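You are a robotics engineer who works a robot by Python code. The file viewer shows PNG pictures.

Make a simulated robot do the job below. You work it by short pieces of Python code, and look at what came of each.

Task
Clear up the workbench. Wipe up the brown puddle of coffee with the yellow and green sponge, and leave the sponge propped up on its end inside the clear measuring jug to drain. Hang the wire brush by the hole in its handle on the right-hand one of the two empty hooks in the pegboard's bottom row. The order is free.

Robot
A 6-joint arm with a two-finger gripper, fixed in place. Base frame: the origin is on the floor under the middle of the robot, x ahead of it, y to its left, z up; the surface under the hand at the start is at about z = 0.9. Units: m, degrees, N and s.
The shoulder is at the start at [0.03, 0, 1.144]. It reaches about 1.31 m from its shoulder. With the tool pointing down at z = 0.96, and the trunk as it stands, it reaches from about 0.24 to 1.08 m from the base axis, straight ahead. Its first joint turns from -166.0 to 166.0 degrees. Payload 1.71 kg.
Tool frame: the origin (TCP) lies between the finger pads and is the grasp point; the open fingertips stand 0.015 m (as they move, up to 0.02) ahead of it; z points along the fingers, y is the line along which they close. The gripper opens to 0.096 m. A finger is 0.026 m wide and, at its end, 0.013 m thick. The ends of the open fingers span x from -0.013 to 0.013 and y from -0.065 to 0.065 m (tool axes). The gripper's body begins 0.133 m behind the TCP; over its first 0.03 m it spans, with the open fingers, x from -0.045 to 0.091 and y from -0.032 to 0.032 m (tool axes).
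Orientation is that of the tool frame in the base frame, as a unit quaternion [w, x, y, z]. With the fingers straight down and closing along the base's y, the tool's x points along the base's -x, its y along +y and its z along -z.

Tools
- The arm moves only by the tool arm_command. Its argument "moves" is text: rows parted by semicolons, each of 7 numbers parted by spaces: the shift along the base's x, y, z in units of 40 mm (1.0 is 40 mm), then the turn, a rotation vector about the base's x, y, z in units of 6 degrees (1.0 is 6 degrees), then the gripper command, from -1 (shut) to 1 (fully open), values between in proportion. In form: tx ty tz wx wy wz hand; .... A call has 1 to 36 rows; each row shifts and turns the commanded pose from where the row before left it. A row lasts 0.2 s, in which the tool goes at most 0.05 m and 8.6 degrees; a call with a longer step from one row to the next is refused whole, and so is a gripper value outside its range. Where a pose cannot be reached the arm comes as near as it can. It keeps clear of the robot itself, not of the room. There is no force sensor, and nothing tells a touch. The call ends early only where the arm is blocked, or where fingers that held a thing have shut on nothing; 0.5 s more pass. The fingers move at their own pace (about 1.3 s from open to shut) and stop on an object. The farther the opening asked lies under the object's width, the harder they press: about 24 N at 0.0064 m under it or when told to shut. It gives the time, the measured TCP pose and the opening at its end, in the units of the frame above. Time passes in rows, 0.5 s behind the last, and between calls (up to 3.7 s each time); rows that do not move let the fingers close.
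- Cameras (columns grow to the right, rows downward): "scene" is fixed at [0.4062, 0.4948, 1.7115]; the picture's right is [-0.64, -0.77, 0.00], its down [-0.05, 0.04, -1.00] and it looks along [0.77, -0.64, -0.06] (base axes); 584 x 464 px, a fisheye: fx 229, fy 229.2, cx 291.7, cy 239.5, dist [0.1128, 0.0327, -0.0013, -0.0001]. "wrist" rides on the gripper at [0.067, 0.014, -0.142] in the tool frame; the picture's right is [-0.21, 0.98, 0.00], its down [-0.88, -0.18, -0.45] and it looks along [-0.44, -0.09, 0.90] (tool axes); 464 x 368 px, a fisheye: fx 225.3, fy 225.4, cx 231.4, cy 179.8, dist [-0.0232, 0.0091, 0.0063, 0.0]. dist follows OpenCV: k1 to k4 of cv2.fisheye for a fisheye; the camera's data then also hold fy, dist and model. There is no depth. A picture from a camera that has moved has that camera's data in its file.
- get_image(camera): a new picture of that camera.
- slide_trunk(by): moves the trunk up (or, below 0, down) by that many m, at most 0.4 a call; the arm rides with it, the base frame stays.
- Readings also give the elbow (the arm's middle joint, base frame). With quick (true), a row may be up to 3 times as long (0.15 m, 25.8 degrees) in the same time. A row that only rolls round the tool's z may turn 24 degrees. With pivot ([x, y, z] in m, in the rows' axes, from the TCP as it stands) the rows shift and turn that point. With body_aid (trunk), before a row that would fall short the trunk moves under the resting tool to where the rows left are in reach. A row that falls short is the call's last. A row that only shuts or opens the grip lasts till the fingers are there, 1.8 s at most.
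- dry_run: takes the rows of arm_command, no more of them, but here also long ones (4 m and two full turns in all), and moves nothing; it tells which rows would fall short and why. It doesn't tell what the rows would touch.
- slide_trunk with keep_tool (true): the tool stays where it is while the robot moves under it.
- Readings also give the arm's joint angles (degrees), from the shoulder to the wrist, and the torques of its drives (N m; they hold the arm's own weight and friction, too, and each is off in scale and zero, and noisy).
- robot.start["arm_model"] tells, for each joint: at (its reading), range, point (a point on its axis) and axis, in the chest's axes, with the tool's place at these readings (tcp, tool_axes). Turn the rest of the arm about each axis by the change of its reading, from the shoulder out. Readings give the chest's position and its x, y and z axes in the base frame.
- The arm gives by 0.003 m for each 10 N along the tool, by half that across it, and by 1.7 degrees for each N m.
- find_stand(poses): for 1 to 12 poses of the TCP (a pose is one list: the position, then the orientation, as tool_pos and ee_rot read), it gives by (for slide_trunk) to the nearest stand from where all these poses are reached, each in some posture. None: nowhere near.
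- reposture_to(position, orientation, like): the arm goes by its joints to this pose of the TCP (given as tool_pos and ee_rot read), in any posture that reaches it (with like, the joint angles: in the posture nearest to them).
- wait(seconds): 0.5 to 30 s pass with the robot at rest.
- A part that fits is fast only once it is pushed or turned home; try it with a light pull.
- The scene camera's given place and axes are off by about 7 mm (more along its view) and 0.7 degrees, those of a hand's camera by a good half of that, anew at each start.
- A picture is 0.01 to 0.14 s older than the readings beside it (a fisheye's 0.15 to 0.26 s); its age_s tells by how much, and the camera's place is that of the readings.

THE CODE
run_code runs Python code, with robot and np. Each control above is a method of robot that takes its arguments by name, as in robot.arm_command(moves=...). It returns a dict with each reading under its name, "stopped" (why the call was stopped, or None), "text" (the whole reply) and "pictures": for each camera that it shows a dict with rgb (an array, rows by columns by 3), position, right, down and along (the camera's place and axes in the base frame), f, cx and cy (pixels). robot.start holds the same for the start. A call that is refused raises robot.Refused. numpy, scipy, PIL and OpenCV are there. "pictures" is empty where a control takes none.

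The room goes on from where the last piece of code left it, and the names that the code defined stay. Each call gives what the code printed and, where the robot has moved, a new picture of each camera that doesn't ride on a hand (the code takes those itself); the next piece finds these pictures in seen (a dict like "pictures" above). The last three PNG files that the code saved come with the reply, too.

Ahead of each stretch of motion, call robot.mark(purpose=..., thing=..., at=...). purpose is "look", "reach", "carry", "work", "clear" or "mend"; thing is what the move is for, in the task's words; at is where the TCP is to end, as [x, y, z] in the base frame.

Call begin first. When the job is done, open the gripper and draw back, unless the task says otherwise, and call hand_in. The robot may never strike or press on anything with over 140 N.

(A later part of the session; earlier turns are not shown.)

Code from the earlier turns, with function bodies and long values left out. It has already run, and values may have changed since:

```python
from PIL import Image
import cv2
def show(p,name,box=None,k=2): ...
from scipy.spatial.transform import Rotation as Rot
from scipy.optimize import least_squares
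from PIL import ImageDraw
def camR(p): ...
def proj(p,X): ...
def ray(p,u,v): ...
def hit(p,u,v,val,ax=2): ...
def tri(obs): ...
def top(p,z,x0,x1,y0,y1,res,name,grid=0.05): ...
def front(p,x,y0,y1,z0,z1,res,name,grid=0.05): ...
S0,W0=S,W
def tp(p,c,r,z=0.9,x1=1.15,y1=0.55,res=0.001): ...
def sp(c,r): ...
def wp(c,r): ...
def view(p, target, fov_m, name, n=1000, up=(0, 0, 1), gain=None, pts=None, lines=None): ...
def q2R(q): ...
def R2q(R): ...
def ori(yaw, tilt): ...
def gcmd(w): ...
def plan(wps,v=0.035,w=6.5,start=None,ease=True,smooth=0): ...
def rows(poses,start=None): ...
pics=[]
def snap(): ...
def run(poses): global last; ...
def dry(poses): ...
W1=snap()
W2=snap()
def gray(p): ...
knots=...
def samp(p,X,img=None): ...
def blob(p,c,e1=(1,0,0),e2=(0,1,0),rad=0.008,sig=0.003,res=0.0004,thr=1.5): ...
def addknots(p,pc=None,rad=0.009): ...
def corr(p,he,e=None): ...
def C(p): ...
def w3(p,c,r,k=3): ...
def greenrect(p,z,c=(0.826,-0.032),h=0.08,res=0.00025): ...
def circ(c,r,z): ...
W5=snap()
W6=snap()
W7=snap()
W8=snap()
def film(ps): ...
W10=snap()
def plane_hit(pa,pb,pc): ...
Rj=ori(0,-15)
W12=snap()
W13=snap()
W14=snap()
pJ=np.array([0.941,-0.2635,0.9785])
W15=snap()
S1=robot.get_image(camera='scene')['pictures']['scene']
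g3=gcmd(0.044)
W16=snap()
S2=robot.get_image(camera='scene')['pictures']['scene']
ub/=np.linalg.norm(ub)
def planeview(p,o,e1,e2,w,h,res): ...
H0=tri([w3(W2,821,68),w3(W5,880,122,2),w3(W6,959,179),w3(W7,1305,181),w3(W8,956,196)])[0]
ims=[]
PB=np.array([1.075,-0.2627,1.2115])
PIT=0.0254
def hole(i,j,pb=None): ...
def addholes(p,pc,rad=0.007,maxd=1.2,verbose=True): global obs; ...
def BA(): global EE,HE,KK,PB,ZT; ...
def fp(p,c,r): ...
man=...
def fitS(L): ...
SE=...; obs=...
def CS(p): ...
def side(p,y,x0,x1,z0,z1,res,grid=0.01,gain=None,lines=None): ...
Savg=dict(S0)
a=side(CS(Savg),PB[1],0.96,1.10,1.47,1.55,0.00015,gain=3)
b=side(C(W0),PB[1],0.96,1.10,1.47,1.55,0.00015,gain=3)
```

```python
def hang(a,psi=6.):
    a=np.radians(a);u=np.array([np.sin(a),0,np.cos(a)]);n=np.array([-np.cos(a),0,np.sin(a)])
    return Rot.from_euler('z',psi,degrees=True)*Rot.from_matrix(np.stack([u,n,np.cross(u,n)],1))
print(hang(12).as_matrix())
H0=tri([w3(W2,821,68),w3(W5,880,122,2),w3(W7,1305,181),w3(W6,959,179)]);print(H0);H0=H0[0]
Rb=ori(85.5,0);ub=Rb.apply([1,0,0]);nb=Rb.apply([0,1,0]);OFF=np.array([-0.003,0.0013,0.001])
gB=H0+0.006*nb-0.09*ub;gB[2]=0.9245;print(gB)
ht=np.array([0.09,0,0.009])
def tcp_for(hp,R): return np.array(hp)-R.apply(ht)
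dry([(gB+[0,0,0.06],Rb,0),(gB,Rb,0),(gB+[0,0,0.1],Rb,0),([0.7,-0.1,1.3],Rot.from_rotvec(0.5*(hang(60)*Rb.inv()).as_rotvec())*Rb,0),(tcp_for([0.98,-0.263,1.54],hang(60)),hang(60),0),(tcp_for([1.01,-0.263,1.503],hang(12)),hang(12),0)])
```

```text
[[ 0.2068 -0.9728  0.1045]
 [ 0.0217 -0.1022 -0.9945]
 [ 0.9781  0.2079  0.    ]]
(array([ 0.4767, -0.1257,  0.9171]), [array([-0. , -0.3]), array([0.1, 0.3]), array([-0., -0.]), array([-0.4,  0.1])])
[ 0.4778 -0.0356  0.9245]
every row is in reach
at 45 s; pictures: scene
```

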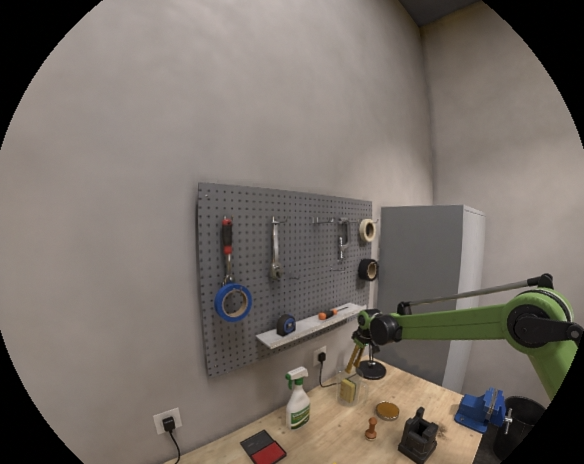

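```python
robot.mark(purpose='reach',thing='wire brush',at=[float(x) for x in gB])
pl=plan([([0.86,-0.23,1.105],ori(8,-14),g3),([0.60,-0.085,1.08],ori(65,-3),g3),(gB-OFF+[0.015,-0.004,0.09],Rb,g3),(gB-OFF+[0,0,0.045],Rb,g3,0.025)],v=0.04,w=7.5,smooth=2)
run(pl);W17=snap();show(W17,'a.png',None,3)
addknots(W17,C(W17),rad=0.006);s=BA()
top(C(W17),0.917,0.43,0.53,-0.16,0.14,0.00025,'t.png',0.01)
```

```text
rows 16 stopped None t 48.7 pos [0.4784, -0.0353, 0.9696] err [-0.0024  0.0016  0.0011] rot err [-0.01 -0.16 -0.12] gap 0.0435
  joints [4.7, 12.3, 0.0, 151.0, 0.2, 88.9, -90.1] torq [0.84, -17.44, 0.34, -9.6, 0.15, 0.01, -0.15] chest [0.0179, 0.0, 1.1434]
1 [0.0033 0.0027] 30.1 | 6 [-0.0041 -0.0027] 14.9 | 
cost 201.5589593246375 779 HE [ 0.0015  0.0011  0.0028  0.0009  0.0001 -0.009 ] zt 0.9008381568602327 PB [ 1.0747 -0.2632  1.2138] sd [0.0005 0.0005 0.0005 0.0011 0.0008 0.0007 0.0006 0.0005 0.0005 0.0007] EE rms [0.0009 0.0004 0.0008 0.0016 0.0017 0.001 ]
at 49 s; pictures: scene, a.png, t.png
```

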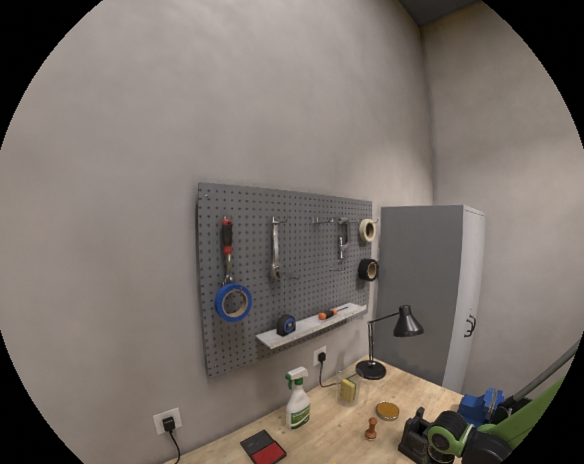

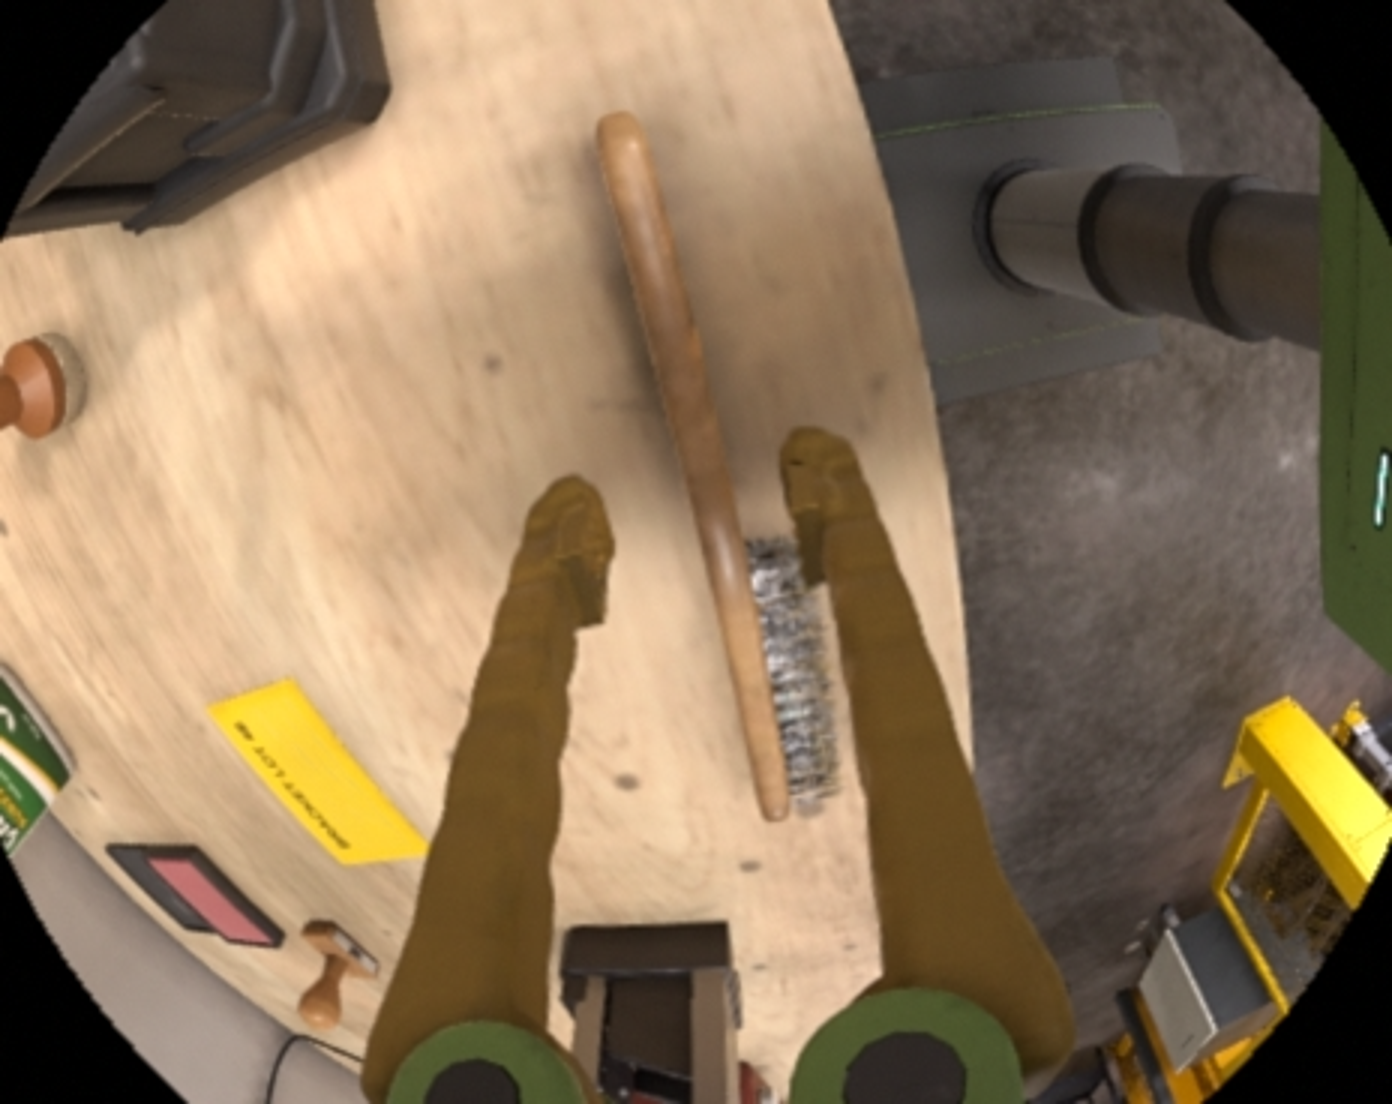

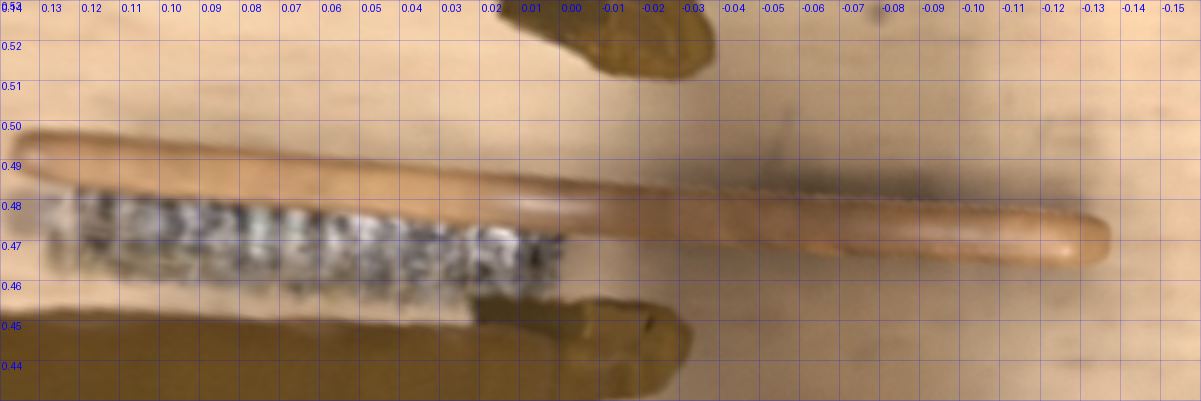

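```python
pB=np.array([0.4765,-0.0356,0.9245])-OFF
run(plan([(pB,Rb,gcmd(0.036))],v=0.018)+[[pB,Rb,-1.]]);W18=snap();show(W18,'a.png',None,3)
top(C(W18),0.917,0.43,0.53,-0.16,0.14,0.00025,'t.png',0.01)
```

```text
rows 5 stopped None t 50.8 pos [0.4761, -0.0366, 0.9242] err [-0.0034  0.0003  0.0007] rot err [-0.01 -0.16 -0.12] gap 0.0134
  joints [4.8, 19.5, 0.0, 159.4, 0.1, 89.1, -90.2] torq [0.27, -19.23, 0.32, -7.29, 0.04, -0.01, -0.11] chest [0.018, 0.0, 1.1434]
at 51 s; pictures: scene, a.png, t.png
```

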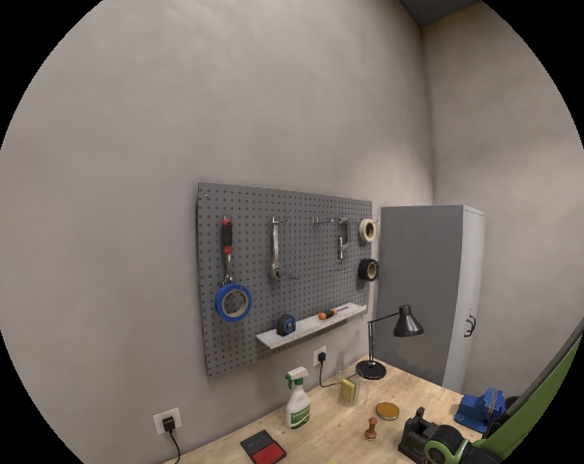

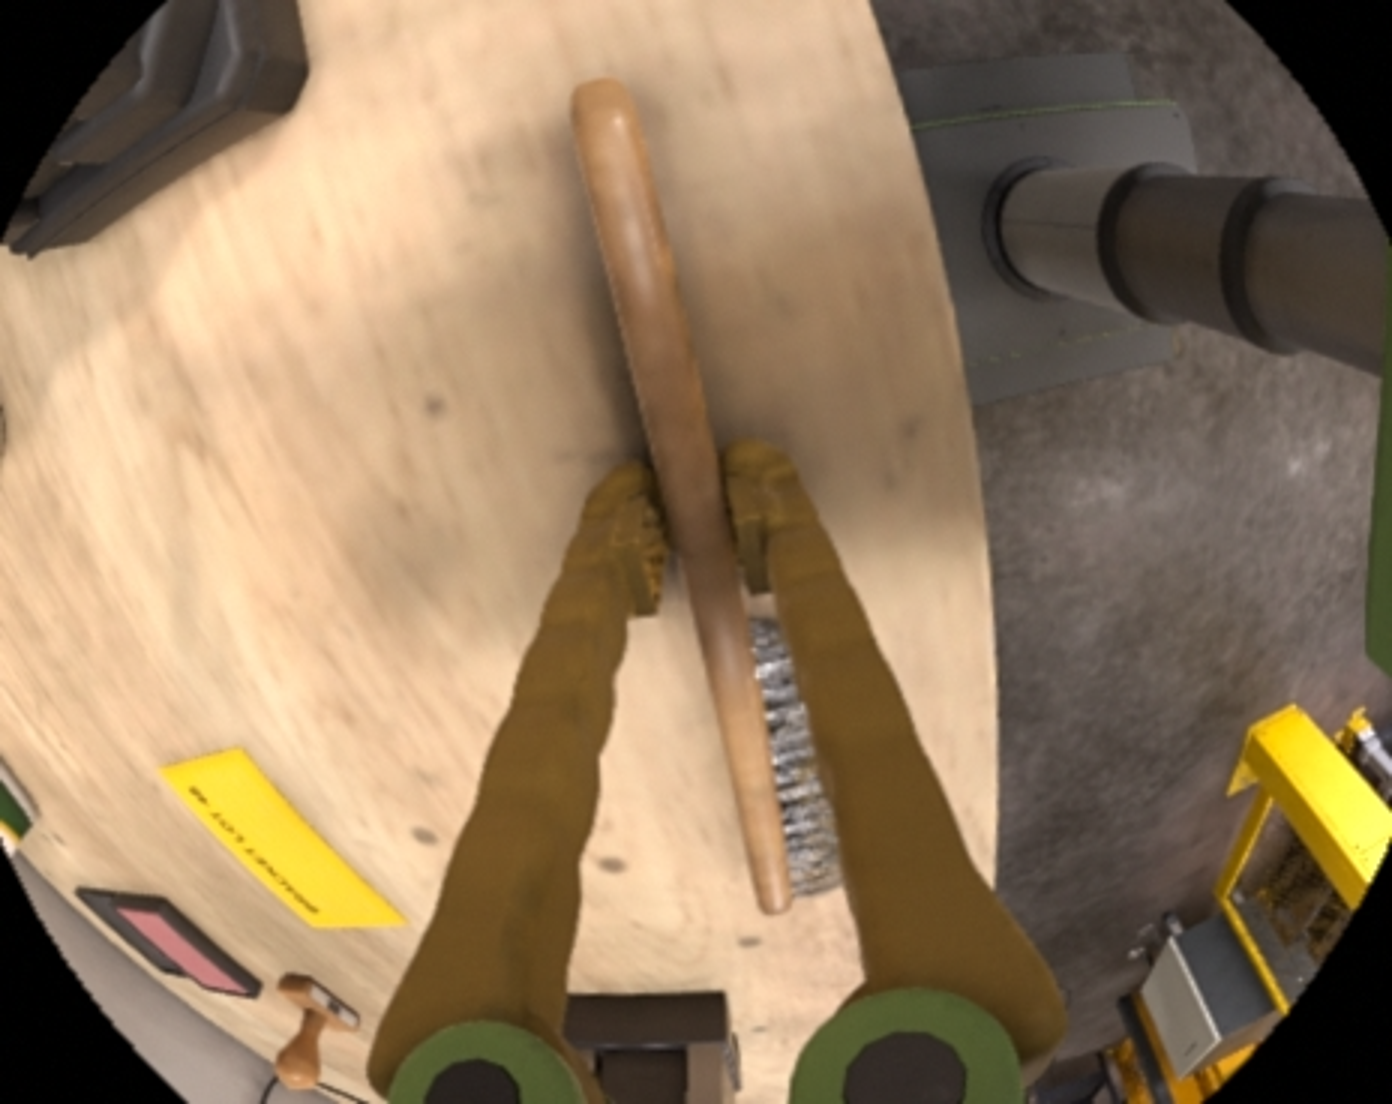

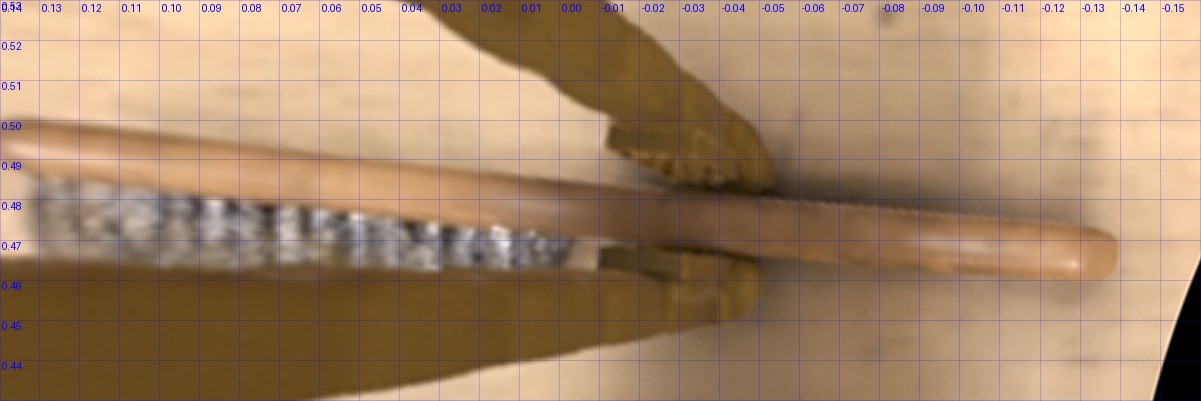

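```python
addknots(W18,C(W18),rad=0.006)
def Rt(t): return Rot.from_euler('z',6*t,degrees=True)*Rot.from_euler('x',-90*t,degrees=True)*ori(85.5+59.5*t,0)
print((Rt(1)*hang(55).inv()).magnitude())
robot.mark(purpose='carry',thing='wire brush',at=[float(x) for x in tcp_for([1.009,-0.263,1.502],hang(13))])
pA=tcp_for([0.95,-0.235,1.555],hang(55))-OFF
pl=plan([(pB+[0,0,0.05],Rb,-1,0.02),([0.52,-0.05,1.11],Rt(0.18),-1),([0.66,-0.12,1.34],Rt(0.62),-1),(pA+[-0.06,0.025,-0.025],Rt(0.95),-1),(pA,Rt(1),-1,0.025)],v=0.035,w=6.5,smooth=2)
dry(pl);run(pl);W19=snap();show(W19,'a.png',None,3)
S3=robot.get_image(camera='scene')['pictures']['scene'];view(CS(S3),[0.9,-0.24,1.5],0.4,'b.png',n=900)
```

```text
10 [ 0.0049 -0.0014] 4.6 | 
2.0062885096040704e-16
every row is in reach
rows 25 stopped None t 56.3 pos [0.876, -0.2338, 1.5032] err [-0.0027  0.0013  0.0008] rot err [-0.13  0.05  0.08] gap 0.0131
  joints [-1.1, 28.7, 0.0, 98.2, -90.2, 85.1, -144.2] torq [0.11, -35.13, 0.3, -18.29, -1.46, -0.03, -0.14] chest [0.018, 0.0, 1.1434]
at 56 s; pictures: scene, a.png, b.png
```

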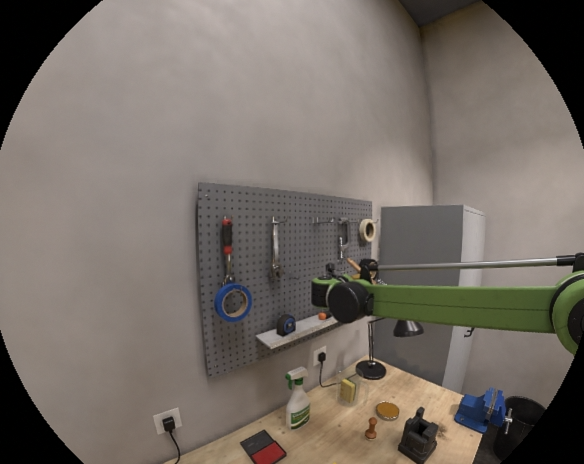

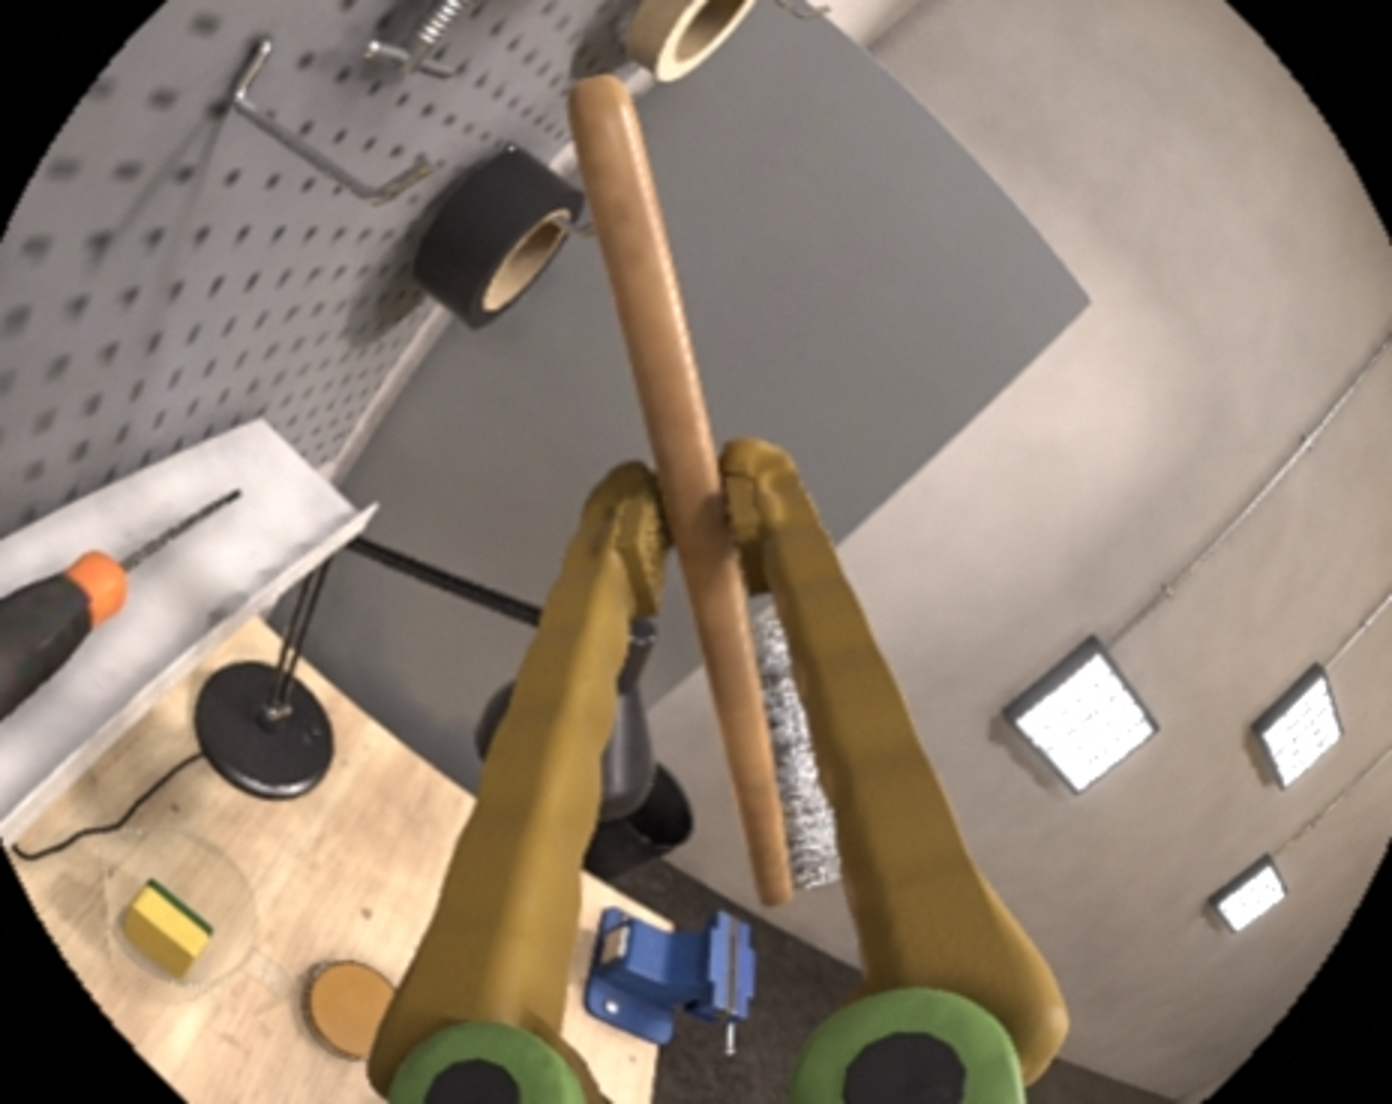

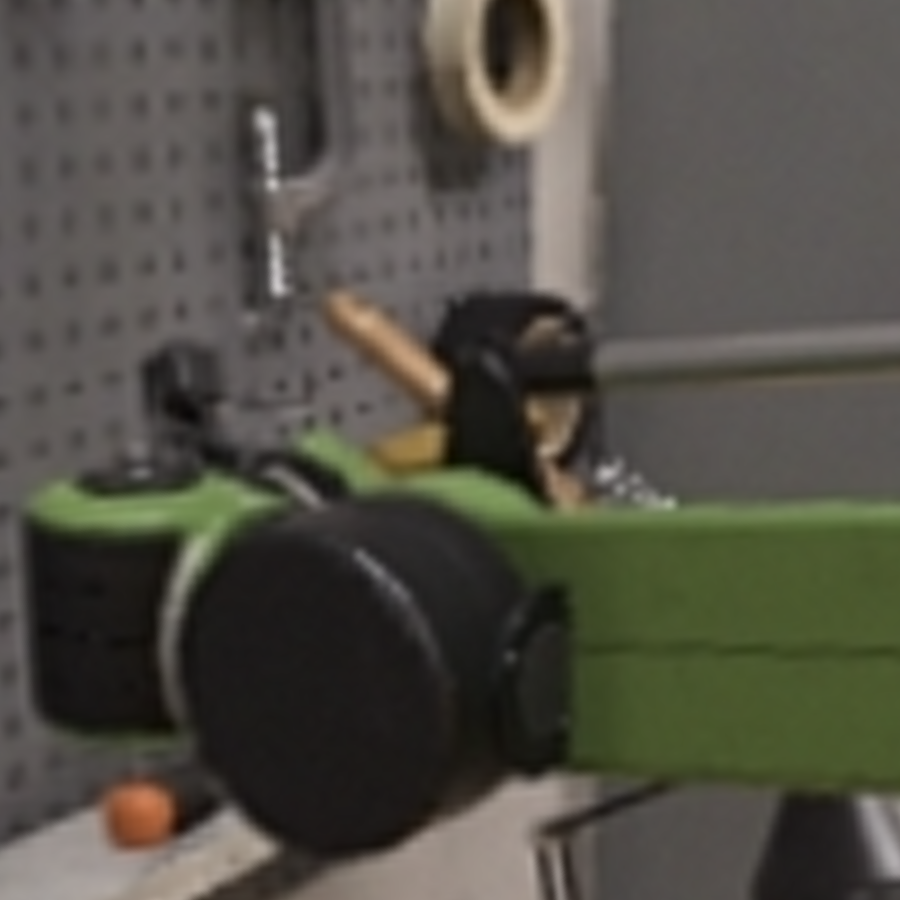

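```python
obs=[o for o in obs if not (o[0] is W18)]
for k,rad in ((1,0.012),(11,0.008),(2,0.015)):
    b=blob(C(W18),[*KK[k],ZT],rad=rad*0.5)
    if b: print(k,b[0]-[*KK[k],ZT],b[2:]);obs.append((W18,('k',k),b[1]))
for k in (0,):
    b=blob(C(W18),[*KK[k],ZT],rad=0.005)
    if b: print(k,b[0]-[*KK[k],ZT],b[2:]);obs.append((W18,('k',k),b[1]))
b=blob(C(W17),[*KK[11],ZT],rad=0.005);obs.append((W17,('k',11),b[1]))
addholes(W19,C(W19));addknots(W19,C(W19),rad=0.008);s=BA();print(W19['e'],W18['e'])
side(C(W19),PB[1],0.92,1.09,1.47,1.58,0.00013,gain=1.5).save('a.png')
front(C(W19),PB[0],-0.5,-0.15,1.3,1.6,0.0004,'b.png')
A=[]
for p in (W18,W19):
    im=Image.fromarray(np.asarray(p['rgb']).astype(np.uint8))
    A.append(np.hstack([im.crop(bx).resize((480,480),Image.BICUBIC) for bx in [(182,15,222,55),(238,275,278,315),(235,190,275,230)]]))
Image.fromarray(np.vstack(A)).save('c.png')
```

```text
1 [0.0006 0.0005 0.    ] (np.float32(28.6185), np.float32(0.0230076), np.float32(218.40942))
11 [ 0.0006 -0.0013  0.    ] (np.float32(9.449554), np.float32(0.039794385), np.float32(174.70615))
2 [0.0011 0.0011 0.    ] (np.float32(23.498016), np.float32(0.016104283), np.float32(206.43843))
0 [ 0.0016 -0.0004  0.    ] (np.float32(24.93074), np.float32(0.037793364), np.float32(214.73491))
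59 [0.     0.0021 0.0034] [0.     0.0016 0.001 ]
8 [0.0003 0.0038] 24.6 | 9 [0.0032 0.0044] 13.2 | 
cost 280.2403126513317 923 HE [ 0.0011  0.0016  0.0022  0.0009 -0.0003 -0.0091] zt 0.9014681463264734 PB [ 1.075  -0.2636  1.2148] sd [0.0004 0.0004 0.0005 0.0009 0.0008 0.0007 0.0005 0.0004 0.0004 0.0005] EE rms [0.0008 0.0007 0.0008 0.0019 0.0018 0.0011]
[-0.0005  0.0014 -0.0003  0.0042 -0.0036 -0.001 ] [-0.0001  0.001  -0.0011 -0.0008 -0.0004  0.0006]
at 56 s; pictures: a.png, b.png, c.png
```

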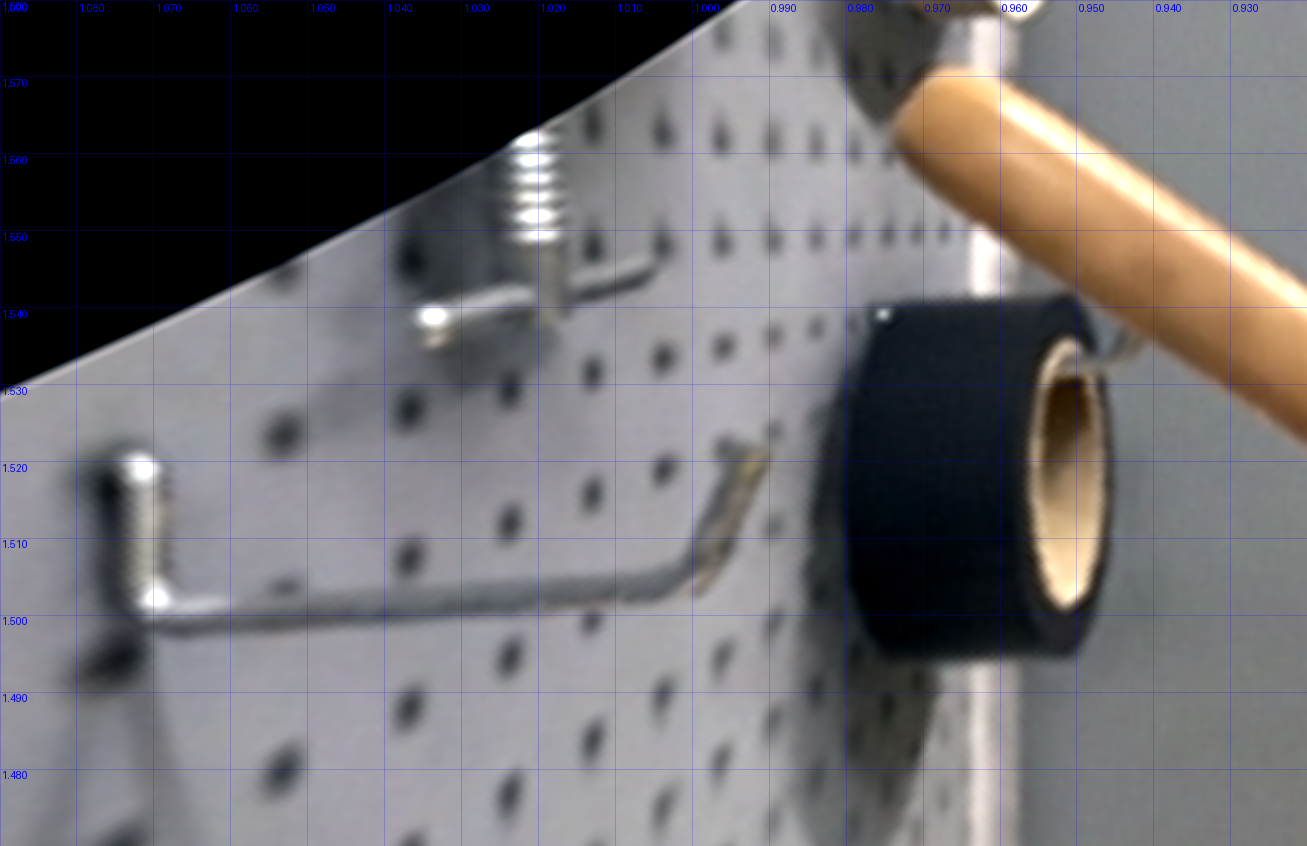

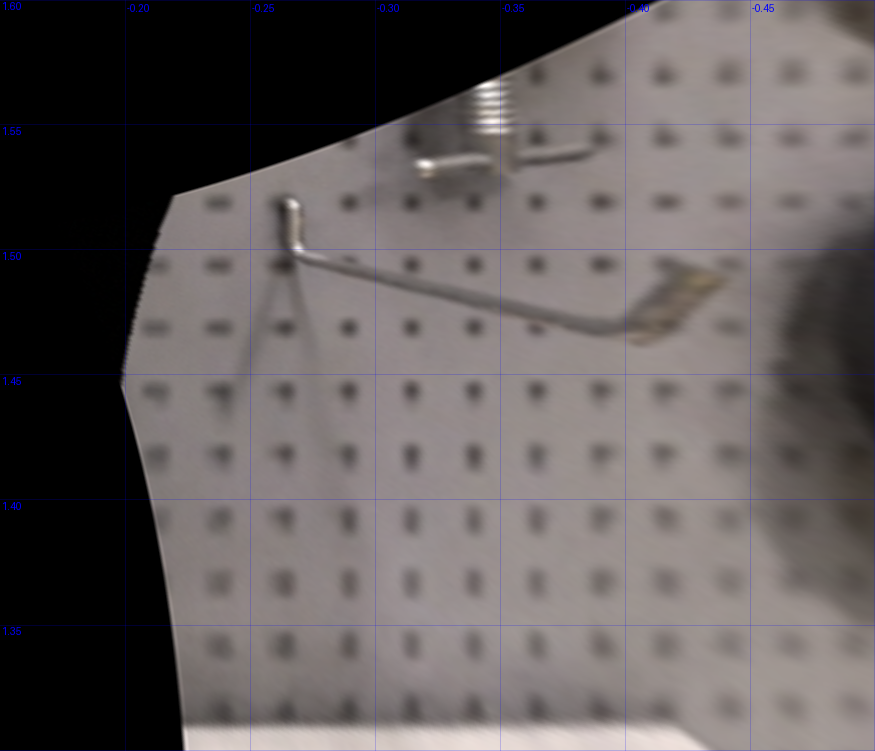

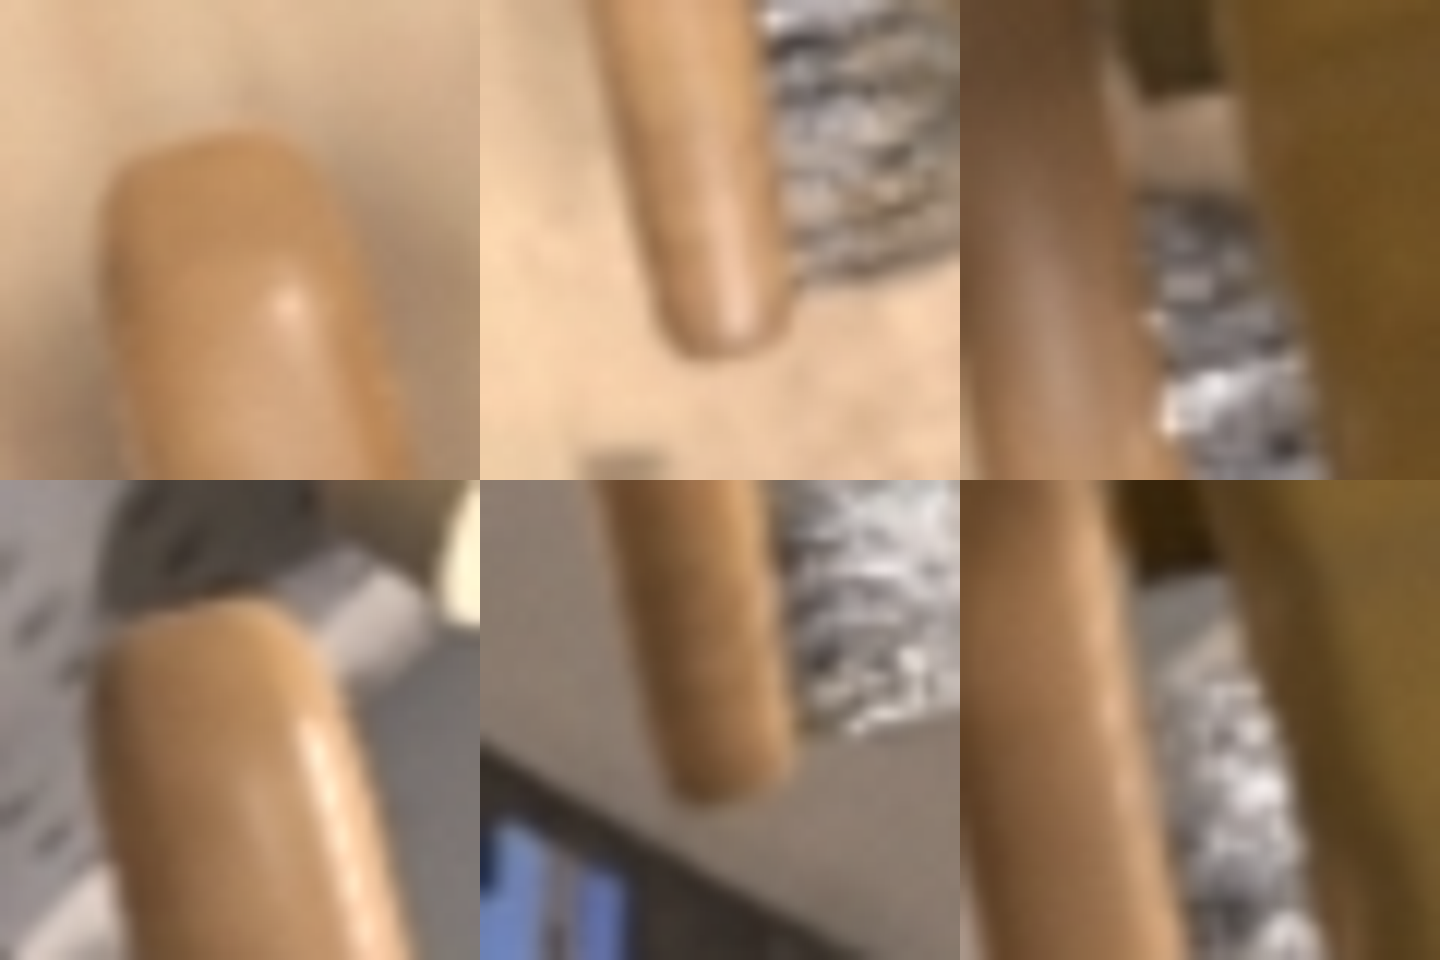

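```python
for i,p in enumerate(pics):
    if 'e' in p:
        q=C(p);Rc=Rot.from_matrix(camR(q).T)
        if i==0: M0=p['cR'].inv()*Rc;t0=np.mean([a['tR'].inv().apply(C(a)['position']-a['tp']) for a in pics],0);print(t0)
        print(i,(q['position']-p['cR'].apply(t0)-p['cp'])*1000,(p['tp']-p['cp'])*1000,p['e'][:3]*1000,np.degrees((p['cR'].inv()*Rc*M0.inv()).as_rotvec()).round(2))
def lin(p): return (np.asarray(p['rgb'],np.float32)/255)**2.2
def edge(p,a,b,wd=2.0):
    # sub-pixel edge between pixel a (inside) and b (outside)
    a=np.array(a,float);b=np.array(b,float);d=(b-a);n=np.array([-d[1],d[0]])/np.linalg.norm(d)
    t=np.linspace(0,1,81);P=(a+t[:,None,None]*d+np.linspace(-wd,wd,9)[None,:,None]*n).astype(np.float32)
    v=cv2.remap(lin(p),P[...,0],P[...,1],cv2.INTER_CUBIC).mean(1)
    i0,i1=v[:10].mean(0),v[-10:].mean(0);s=(v-i0)@(i1-i0)/((i1-i0)@(i1-i0))
    k=np.argmax(s>0.5);f=(k-1+(0.5-s[k-1])/(s[k]-s[k-1]))/80
    return a+f*d
for p,h,e in ((W17,(204.8,37),(258.5,273.3)),(W18,(198,26),(258.3,304)),(W19,(197.5,25),(258.6,301.3))):
    d=np.array([0.21,0.98])*3
    eh=edge(p,h+d,h-d);ee=edge(p,e-d,e+d,1.0);p['eh']=eh;p['ee']=ee;print(eh,ee)
print(tri([w3(W2,821,68),w3(W5,880,122,2),w3(W7,1305,181),w3(W6,959,179)]))
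```

```text
[ 0.0651  0.0148 -0.1412]
0 [ 0.0071 -0.1738  0.1609] [0. 0. 0.] [ 1.0291  0.1952 -0.1771] [0. 0. 0.]
1 [-1.3804  1.9754 -1.557 ] [-2.1  0.9  0.5] [-0.6627  1.0743 -1.9573] [0.   0.18 0.07]
2 [-1.9113  2.5073  2.8476] [-3.2  2.   2.7] [ 0.3054 -0.6412 -0.5272] [-0.09  0.26  0.02]
3 [-3.0172  1.2005  0.7244] [-3.9435 -0.1526 -0.    ] [ 0.6075 -0.0102  0.8959] [0.1  0.42 0.13]
4 [-3.5244  1.0611  1.4219] [-2.8092  1.4926  1.4   ] [ 0.067  -0.2067 -1.0156] [0.06 0.15 0.13]
5 [-2.0576  1.638   2.8134] [-2.6  2.6  1. ] [ 1.0784 -1.0871  1.0719] [ 0.34  0.12 -0.11]
7 [-4.3686  1.794   2.5829] [-4.3  2.1  2.4] [-0.9208 -1.1301 -0.1609] [-0.26  0.1  -0.11]
9 [-3.6784  1.1338  2.3273] [-3.4  1.7  2.6] [ 0.0614 -0.192   0.1843] [ 0.26 -0.04 -0.11]
10 [-3.6927  1.8892  2.1102] [-2.9  0.6  1.1] [-1.5548  0.4306  0.1858] [ 0.16 -0.1   0.07]
12 [-1.3802  1.5086  2.2725] [-1.9  1.6  1.6] [0.1772 0.3753 0.1678] [ 0.18 -0.01 -0.08]
14 [-3.0063  2.1255  0.761 ] [-3.   1.1  0.5] [-0.6469  0.2865  0.2605] [-0.03  0.38 -0.01]
15 [-2.8253  1.8775  2.316 ] [-3.9  1.9  1.8] [ 1.2329 -0.4543 -0.1834] [0.25 0.1  0.1 ]
16 [-2.5207  0.6645  1.4937] [-2.7  1.8  0.5] [-1.0618 -0.4738  1.291 ] [ 0.21  0.2  -0.01]
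17 [-2.7108  1.9744  1.3588] [-2.41    1.5506  1.1   ] [ 0.7576 -0.3282  0.9182] [ 0.41 -0.09  0.09]
18 [-3.1754  1.2774  0.3749] [-3.4  0.3  0.7] [-0.11    1.0228 -1.0732] [ 0.06 -0.15  0.06]
19 [-2.9707  1.1372  0.9205] [-2.7394  1.2555  0.8219] [-0.5252  1.4052 -0.303 ] [-0.21 -0.17 -0.04]
[204.7558  36.7935] [258.6274 273.8944]
[197.9744  25.8807] [258.5282 305.0651]
[197.5267  25.1246] [258.643  301.5004]
(array([ 0.4771, -0.126 ,  0.9177]), [array([ 0. , -0.2]), array([0.1, 0.5]), array([-0.1,  0.1]), array([-0.5, -0.5])])
at 56 s; pictures: none, as the robot has not moved
```

```python
M=Rot.concatenate([a['tR'].inv()*Rot.from_matrix(camR(C(a)).T) for a in pics]).mean()
def tool(p):
    q=C(p);R=Rot.from_matrix(camR(q).T)*M.inv();return q['position']-R.apply(t0),R
def CT(p): # camera in tool frame
    q=dict(p);q['position']=t0;q['right'],q['down'],q['along']=M.as_matrix().T;return q
def tang(q,uv,cz,r,sgn,e1,e3,o):
    d=ray(q,*uv);c=q['position']-o;a,b=d@e1,d@e3;n=np.hypot(a,b)
    return c@e1+(cz-c@e3)*a/b-sgn*r*n/b
o=np.array([0.476,-0.0356,ZT+0.0157]);dn=np.array([0,0,-1.])
xh=tang(C(W17),W17['eh'],0,0.011,1,ub,dn,o);xe=tang(C(W17),W17['ee'],0.0004,0.015,-1,ub,dn,o);print(xh,xe,(np.array([0.4771,-0.126,0.9177])-o)@ub)
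LB=xh-xe
p18,R18=tool(W18);z0=p18[2]+0.0003-(ZT+0.0157);print('z0',z0,R18.apply([1,0,0]))
def inhand(p):
    def f(x):
        s,ph=x;zh=z0+s*np.sin(ph);ze=z0+0.0004+(s-LB)*np.sin(ph)
        return [tang(CT(p),p['eh'],zh,0.011,1,np.eye(3)[0],np.eye(3)[2],0)-s*np.cos(ph),tang(CT(p),p['ee'],ze,0.015,-1,np.eye(3)[0],np.eye(3)[2],0)-(s-LB)*np.cos(ph)]
    s,ph=least_squares(f,[0.09,0],xtol=1e-12,gtol=1e-14).x;return s,np.degrees(ph),z0+s*np.sin(ph)
print(inhand(W18),inhand(W19))
def toolview(p,z,x0=0.05,x1=0.125,y0=-0.04,y1=0.03,res=0.0001,gain=None):
    a=planeview(CT(p),[(x0+x1)/2,(y0+y1)/2,z],[0,1,0],[-1,0,0],y1-y0,x1-x0,res)
    if gain: a=np.clip((a-np.median(a,axis=(0,1)))*gain+128,0,255).astype(np.uint8)
    im=Image.fromarray(a);d=ImageDraw.Draw(im,'RGBA')
    for x in np.arange(np.ceil(x0/0.01)*0.01,x1,0.01): r=(x1-x)/res;d.line([(0,r),(im.width,r)],fill=(0,0,255,50));d.text((2,r),f'{x:.3f}',fill=(0,0,255))
    for y in np.arange(np.ceil(y0/0.01)*0.01,y1,0.01): c=(y-y0)/res;d.line([(c,0),(c,im.height)],fill=(0,0,255,50));d.text((c+2,2),f'{y:.3f}',fill=(0,0,255))
    return im
Image.fromarray(np.hstack([toolview(p,inhand(p)[2]) for p in (W18,W19)])).save('a.png')
for x in (0.085,0.07,0.05,0.03):
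    q=CT(W19);z=0.006
    e1=edge(W19,proj(q,[x,-0.004,z]),proj(q,[x,-0.011,z]));e2=edge(W19,proj(q,[x,0.001,z]),proj(q,[x,0.008,z]))
    print(x,hit(q,*e1,z)[1],hit(q,*e2,z)[1])
H1=np.array([0.4771,-0.126,0.9177])
Image.fromarray(np.hstack([planeview(C(p),H1,ub,[0,0,-1],0.03,0.04,0.00007) for p in (W5,W7,W6)])).save('b.png')
```

```text
0.09187861211661598 -0.15160286342772272 0.09003502196417414
z0 0.007092447078365871 [-0.0788 -0.9969 -0.0012]
(np.float64(0.09222143093256473), np.float64(0.2107444326185426), np.float64(0.007431653726380622)) (np.float64(0.09206349248403052), np.float64(-1.663084772798764), np.float64(0.004420559290054811))
0.085 -0.005673306372598131 0.0059233453129721
0.07 -0.008019943295412996 0.006045310279929548
0.05 -0.005054523934351242 0.006367220417129308
0.03 -0.005161708613309118 0.006114543650392813
at 56 s; pictures: a.png, b.png
```

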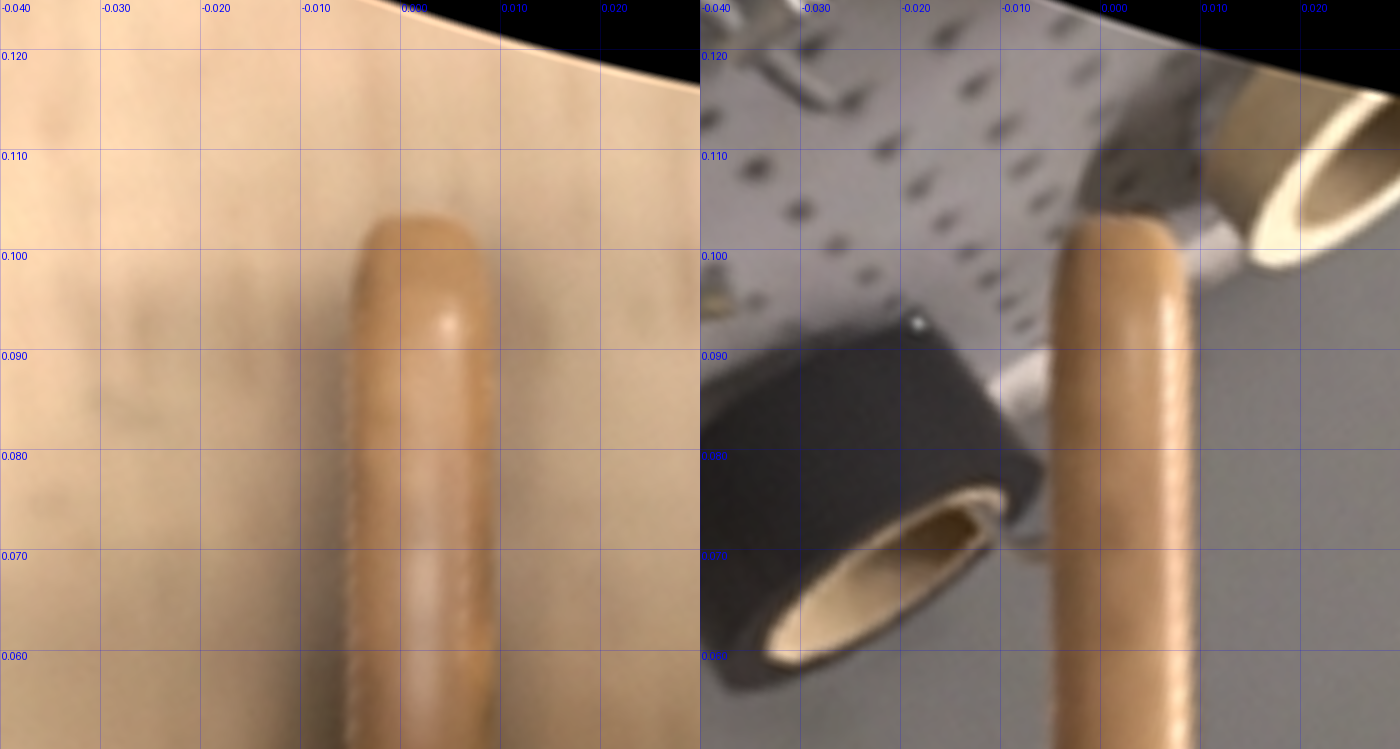

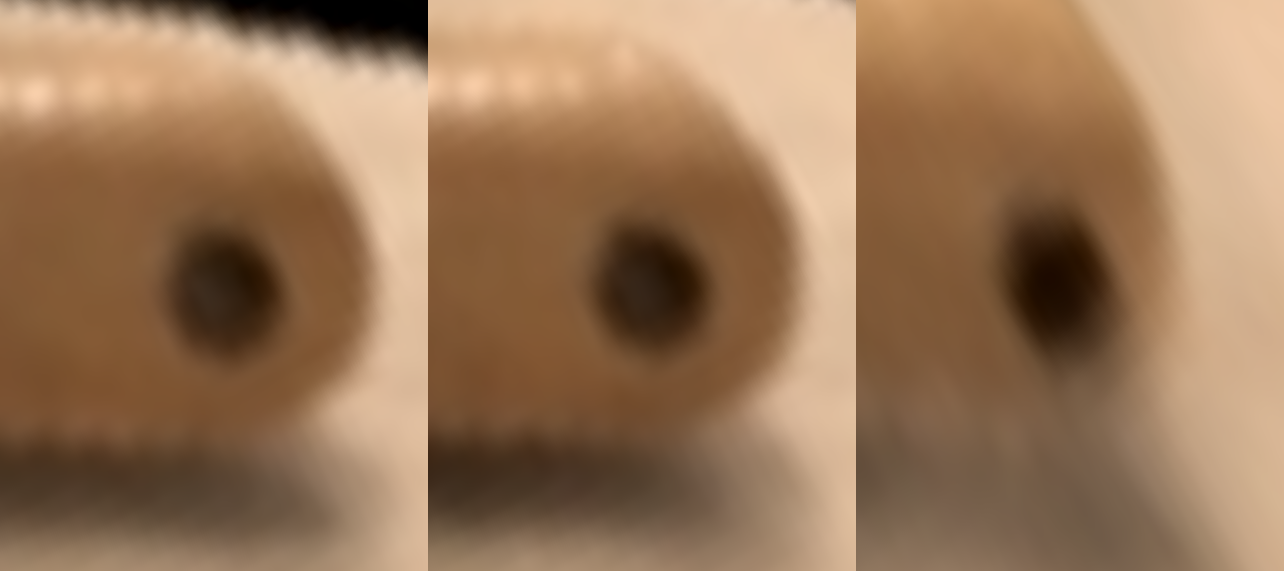

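```python
ht=np.array([0.0912,0.002,0.0044])
def hoff(p): P,R=tool(p);return (P+R.apply(ht))-(p['cp']+p['cR'].apply(ht))
HO=hoff(W19);print(HO)
T=np.array([0.9927,PB[1],1.5205]);e=np.array([-np.cos(np.radians(65)),0,np.sin(np.radians(65))])
def hp(c,a,psi=6.): R=hang(a,psi);return (np.array(c)-HO-R.apply(ht),R,-1.)
pl=plan([hp(T+e*0.025,62),hp(T+e*0.013,63)+(0.008,)],v=0.015,smooth=1)
run(pl);W20=snap()
def endfit(p,ref):
    d=np.array([0.21,0.98])*3
    p['eh']=edge(p,ref['eh']+d,ref['eh']-d);p['ee']=edge(p,ref['ee']-d,ref['ee']+d,1.0);print(p['eh'],p['ee'],inhand(p))
endfit(W20,W19)
addholes(W20,C(W20));addknots(W20,C(W20),rad=0.008);s=BA();print(W20['e'],hoff(W20))
def holelines(p):
    P,R=tool(p);f=lambda x,y:P+R.apply(ht+[x,y,0])
    return [[f(-.0043,-.00675),f(-.0043,.00675)],[f(.0043,-.00675),f(.0043,.00675)],[f(0,-.03),f(0,.01)]]
side(C(W20),PB[1],0.95,1.05,1.48,1.56,0.0001,gain=1.5,lines=holelines(W20)).save('a.png');show(W20,'b.png',None,2)
S4=robot.get_image(camera='scene')['pictures']['scene'];side(CS(S4),PB[1],0.95,1.05,1.48,1.56,0.00013,gain=2,lines=holelines(W20)).save('c.png')
```

```text
[-0.0035  0.001   0.0012]
rows 6 stopped None t 57.9 pos [0.9084, -0.2687, 1.4881] err [-0.0019 -0.0001  0.0002] rot err [-0.1  -0.03  0.31] gap 0.0131
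  joints [1.2, 32.7, 0.0, 97.7, -90.2, 82.5, -152.1] torq [0.85, -37.75, 0.35, -18.33, -1.53, -0.09, -0.14] chest [0.0182, 0.0, 1.1435]
[197.574   25.3455] [258.6432 301.5014] (np.float64(0.09189484736321181), np.float64(-1.6999308839114051), np.float64(0.004366382910594702))
52 [ 0.     -0.0013 -0.0023] [0.     0.0004 0.0004]

cost 349.29911344986834 1033 HE [ 0.001   0.0015  0.0019  0.0007 -0.0008 -0.0094] zt 0.9016626975461106 PB [ 1.0748 -0.2639  1.2148] sd [0.0004 0.0003 0.0004 0.0008 0.0007 0.0007 0.0005 0.0004 0.0004 0.0005] EE rms [0.0008 0.0008 0.0008 0.002  0.0021 0.0013]
[ 0.0004  0.0014  0.0005 -0.0015 -0.005  -0.003 ] [-0.0032  0.0017  0.002 ]
at 58 s; pictures: scene, a.png, b.png, c.png
```

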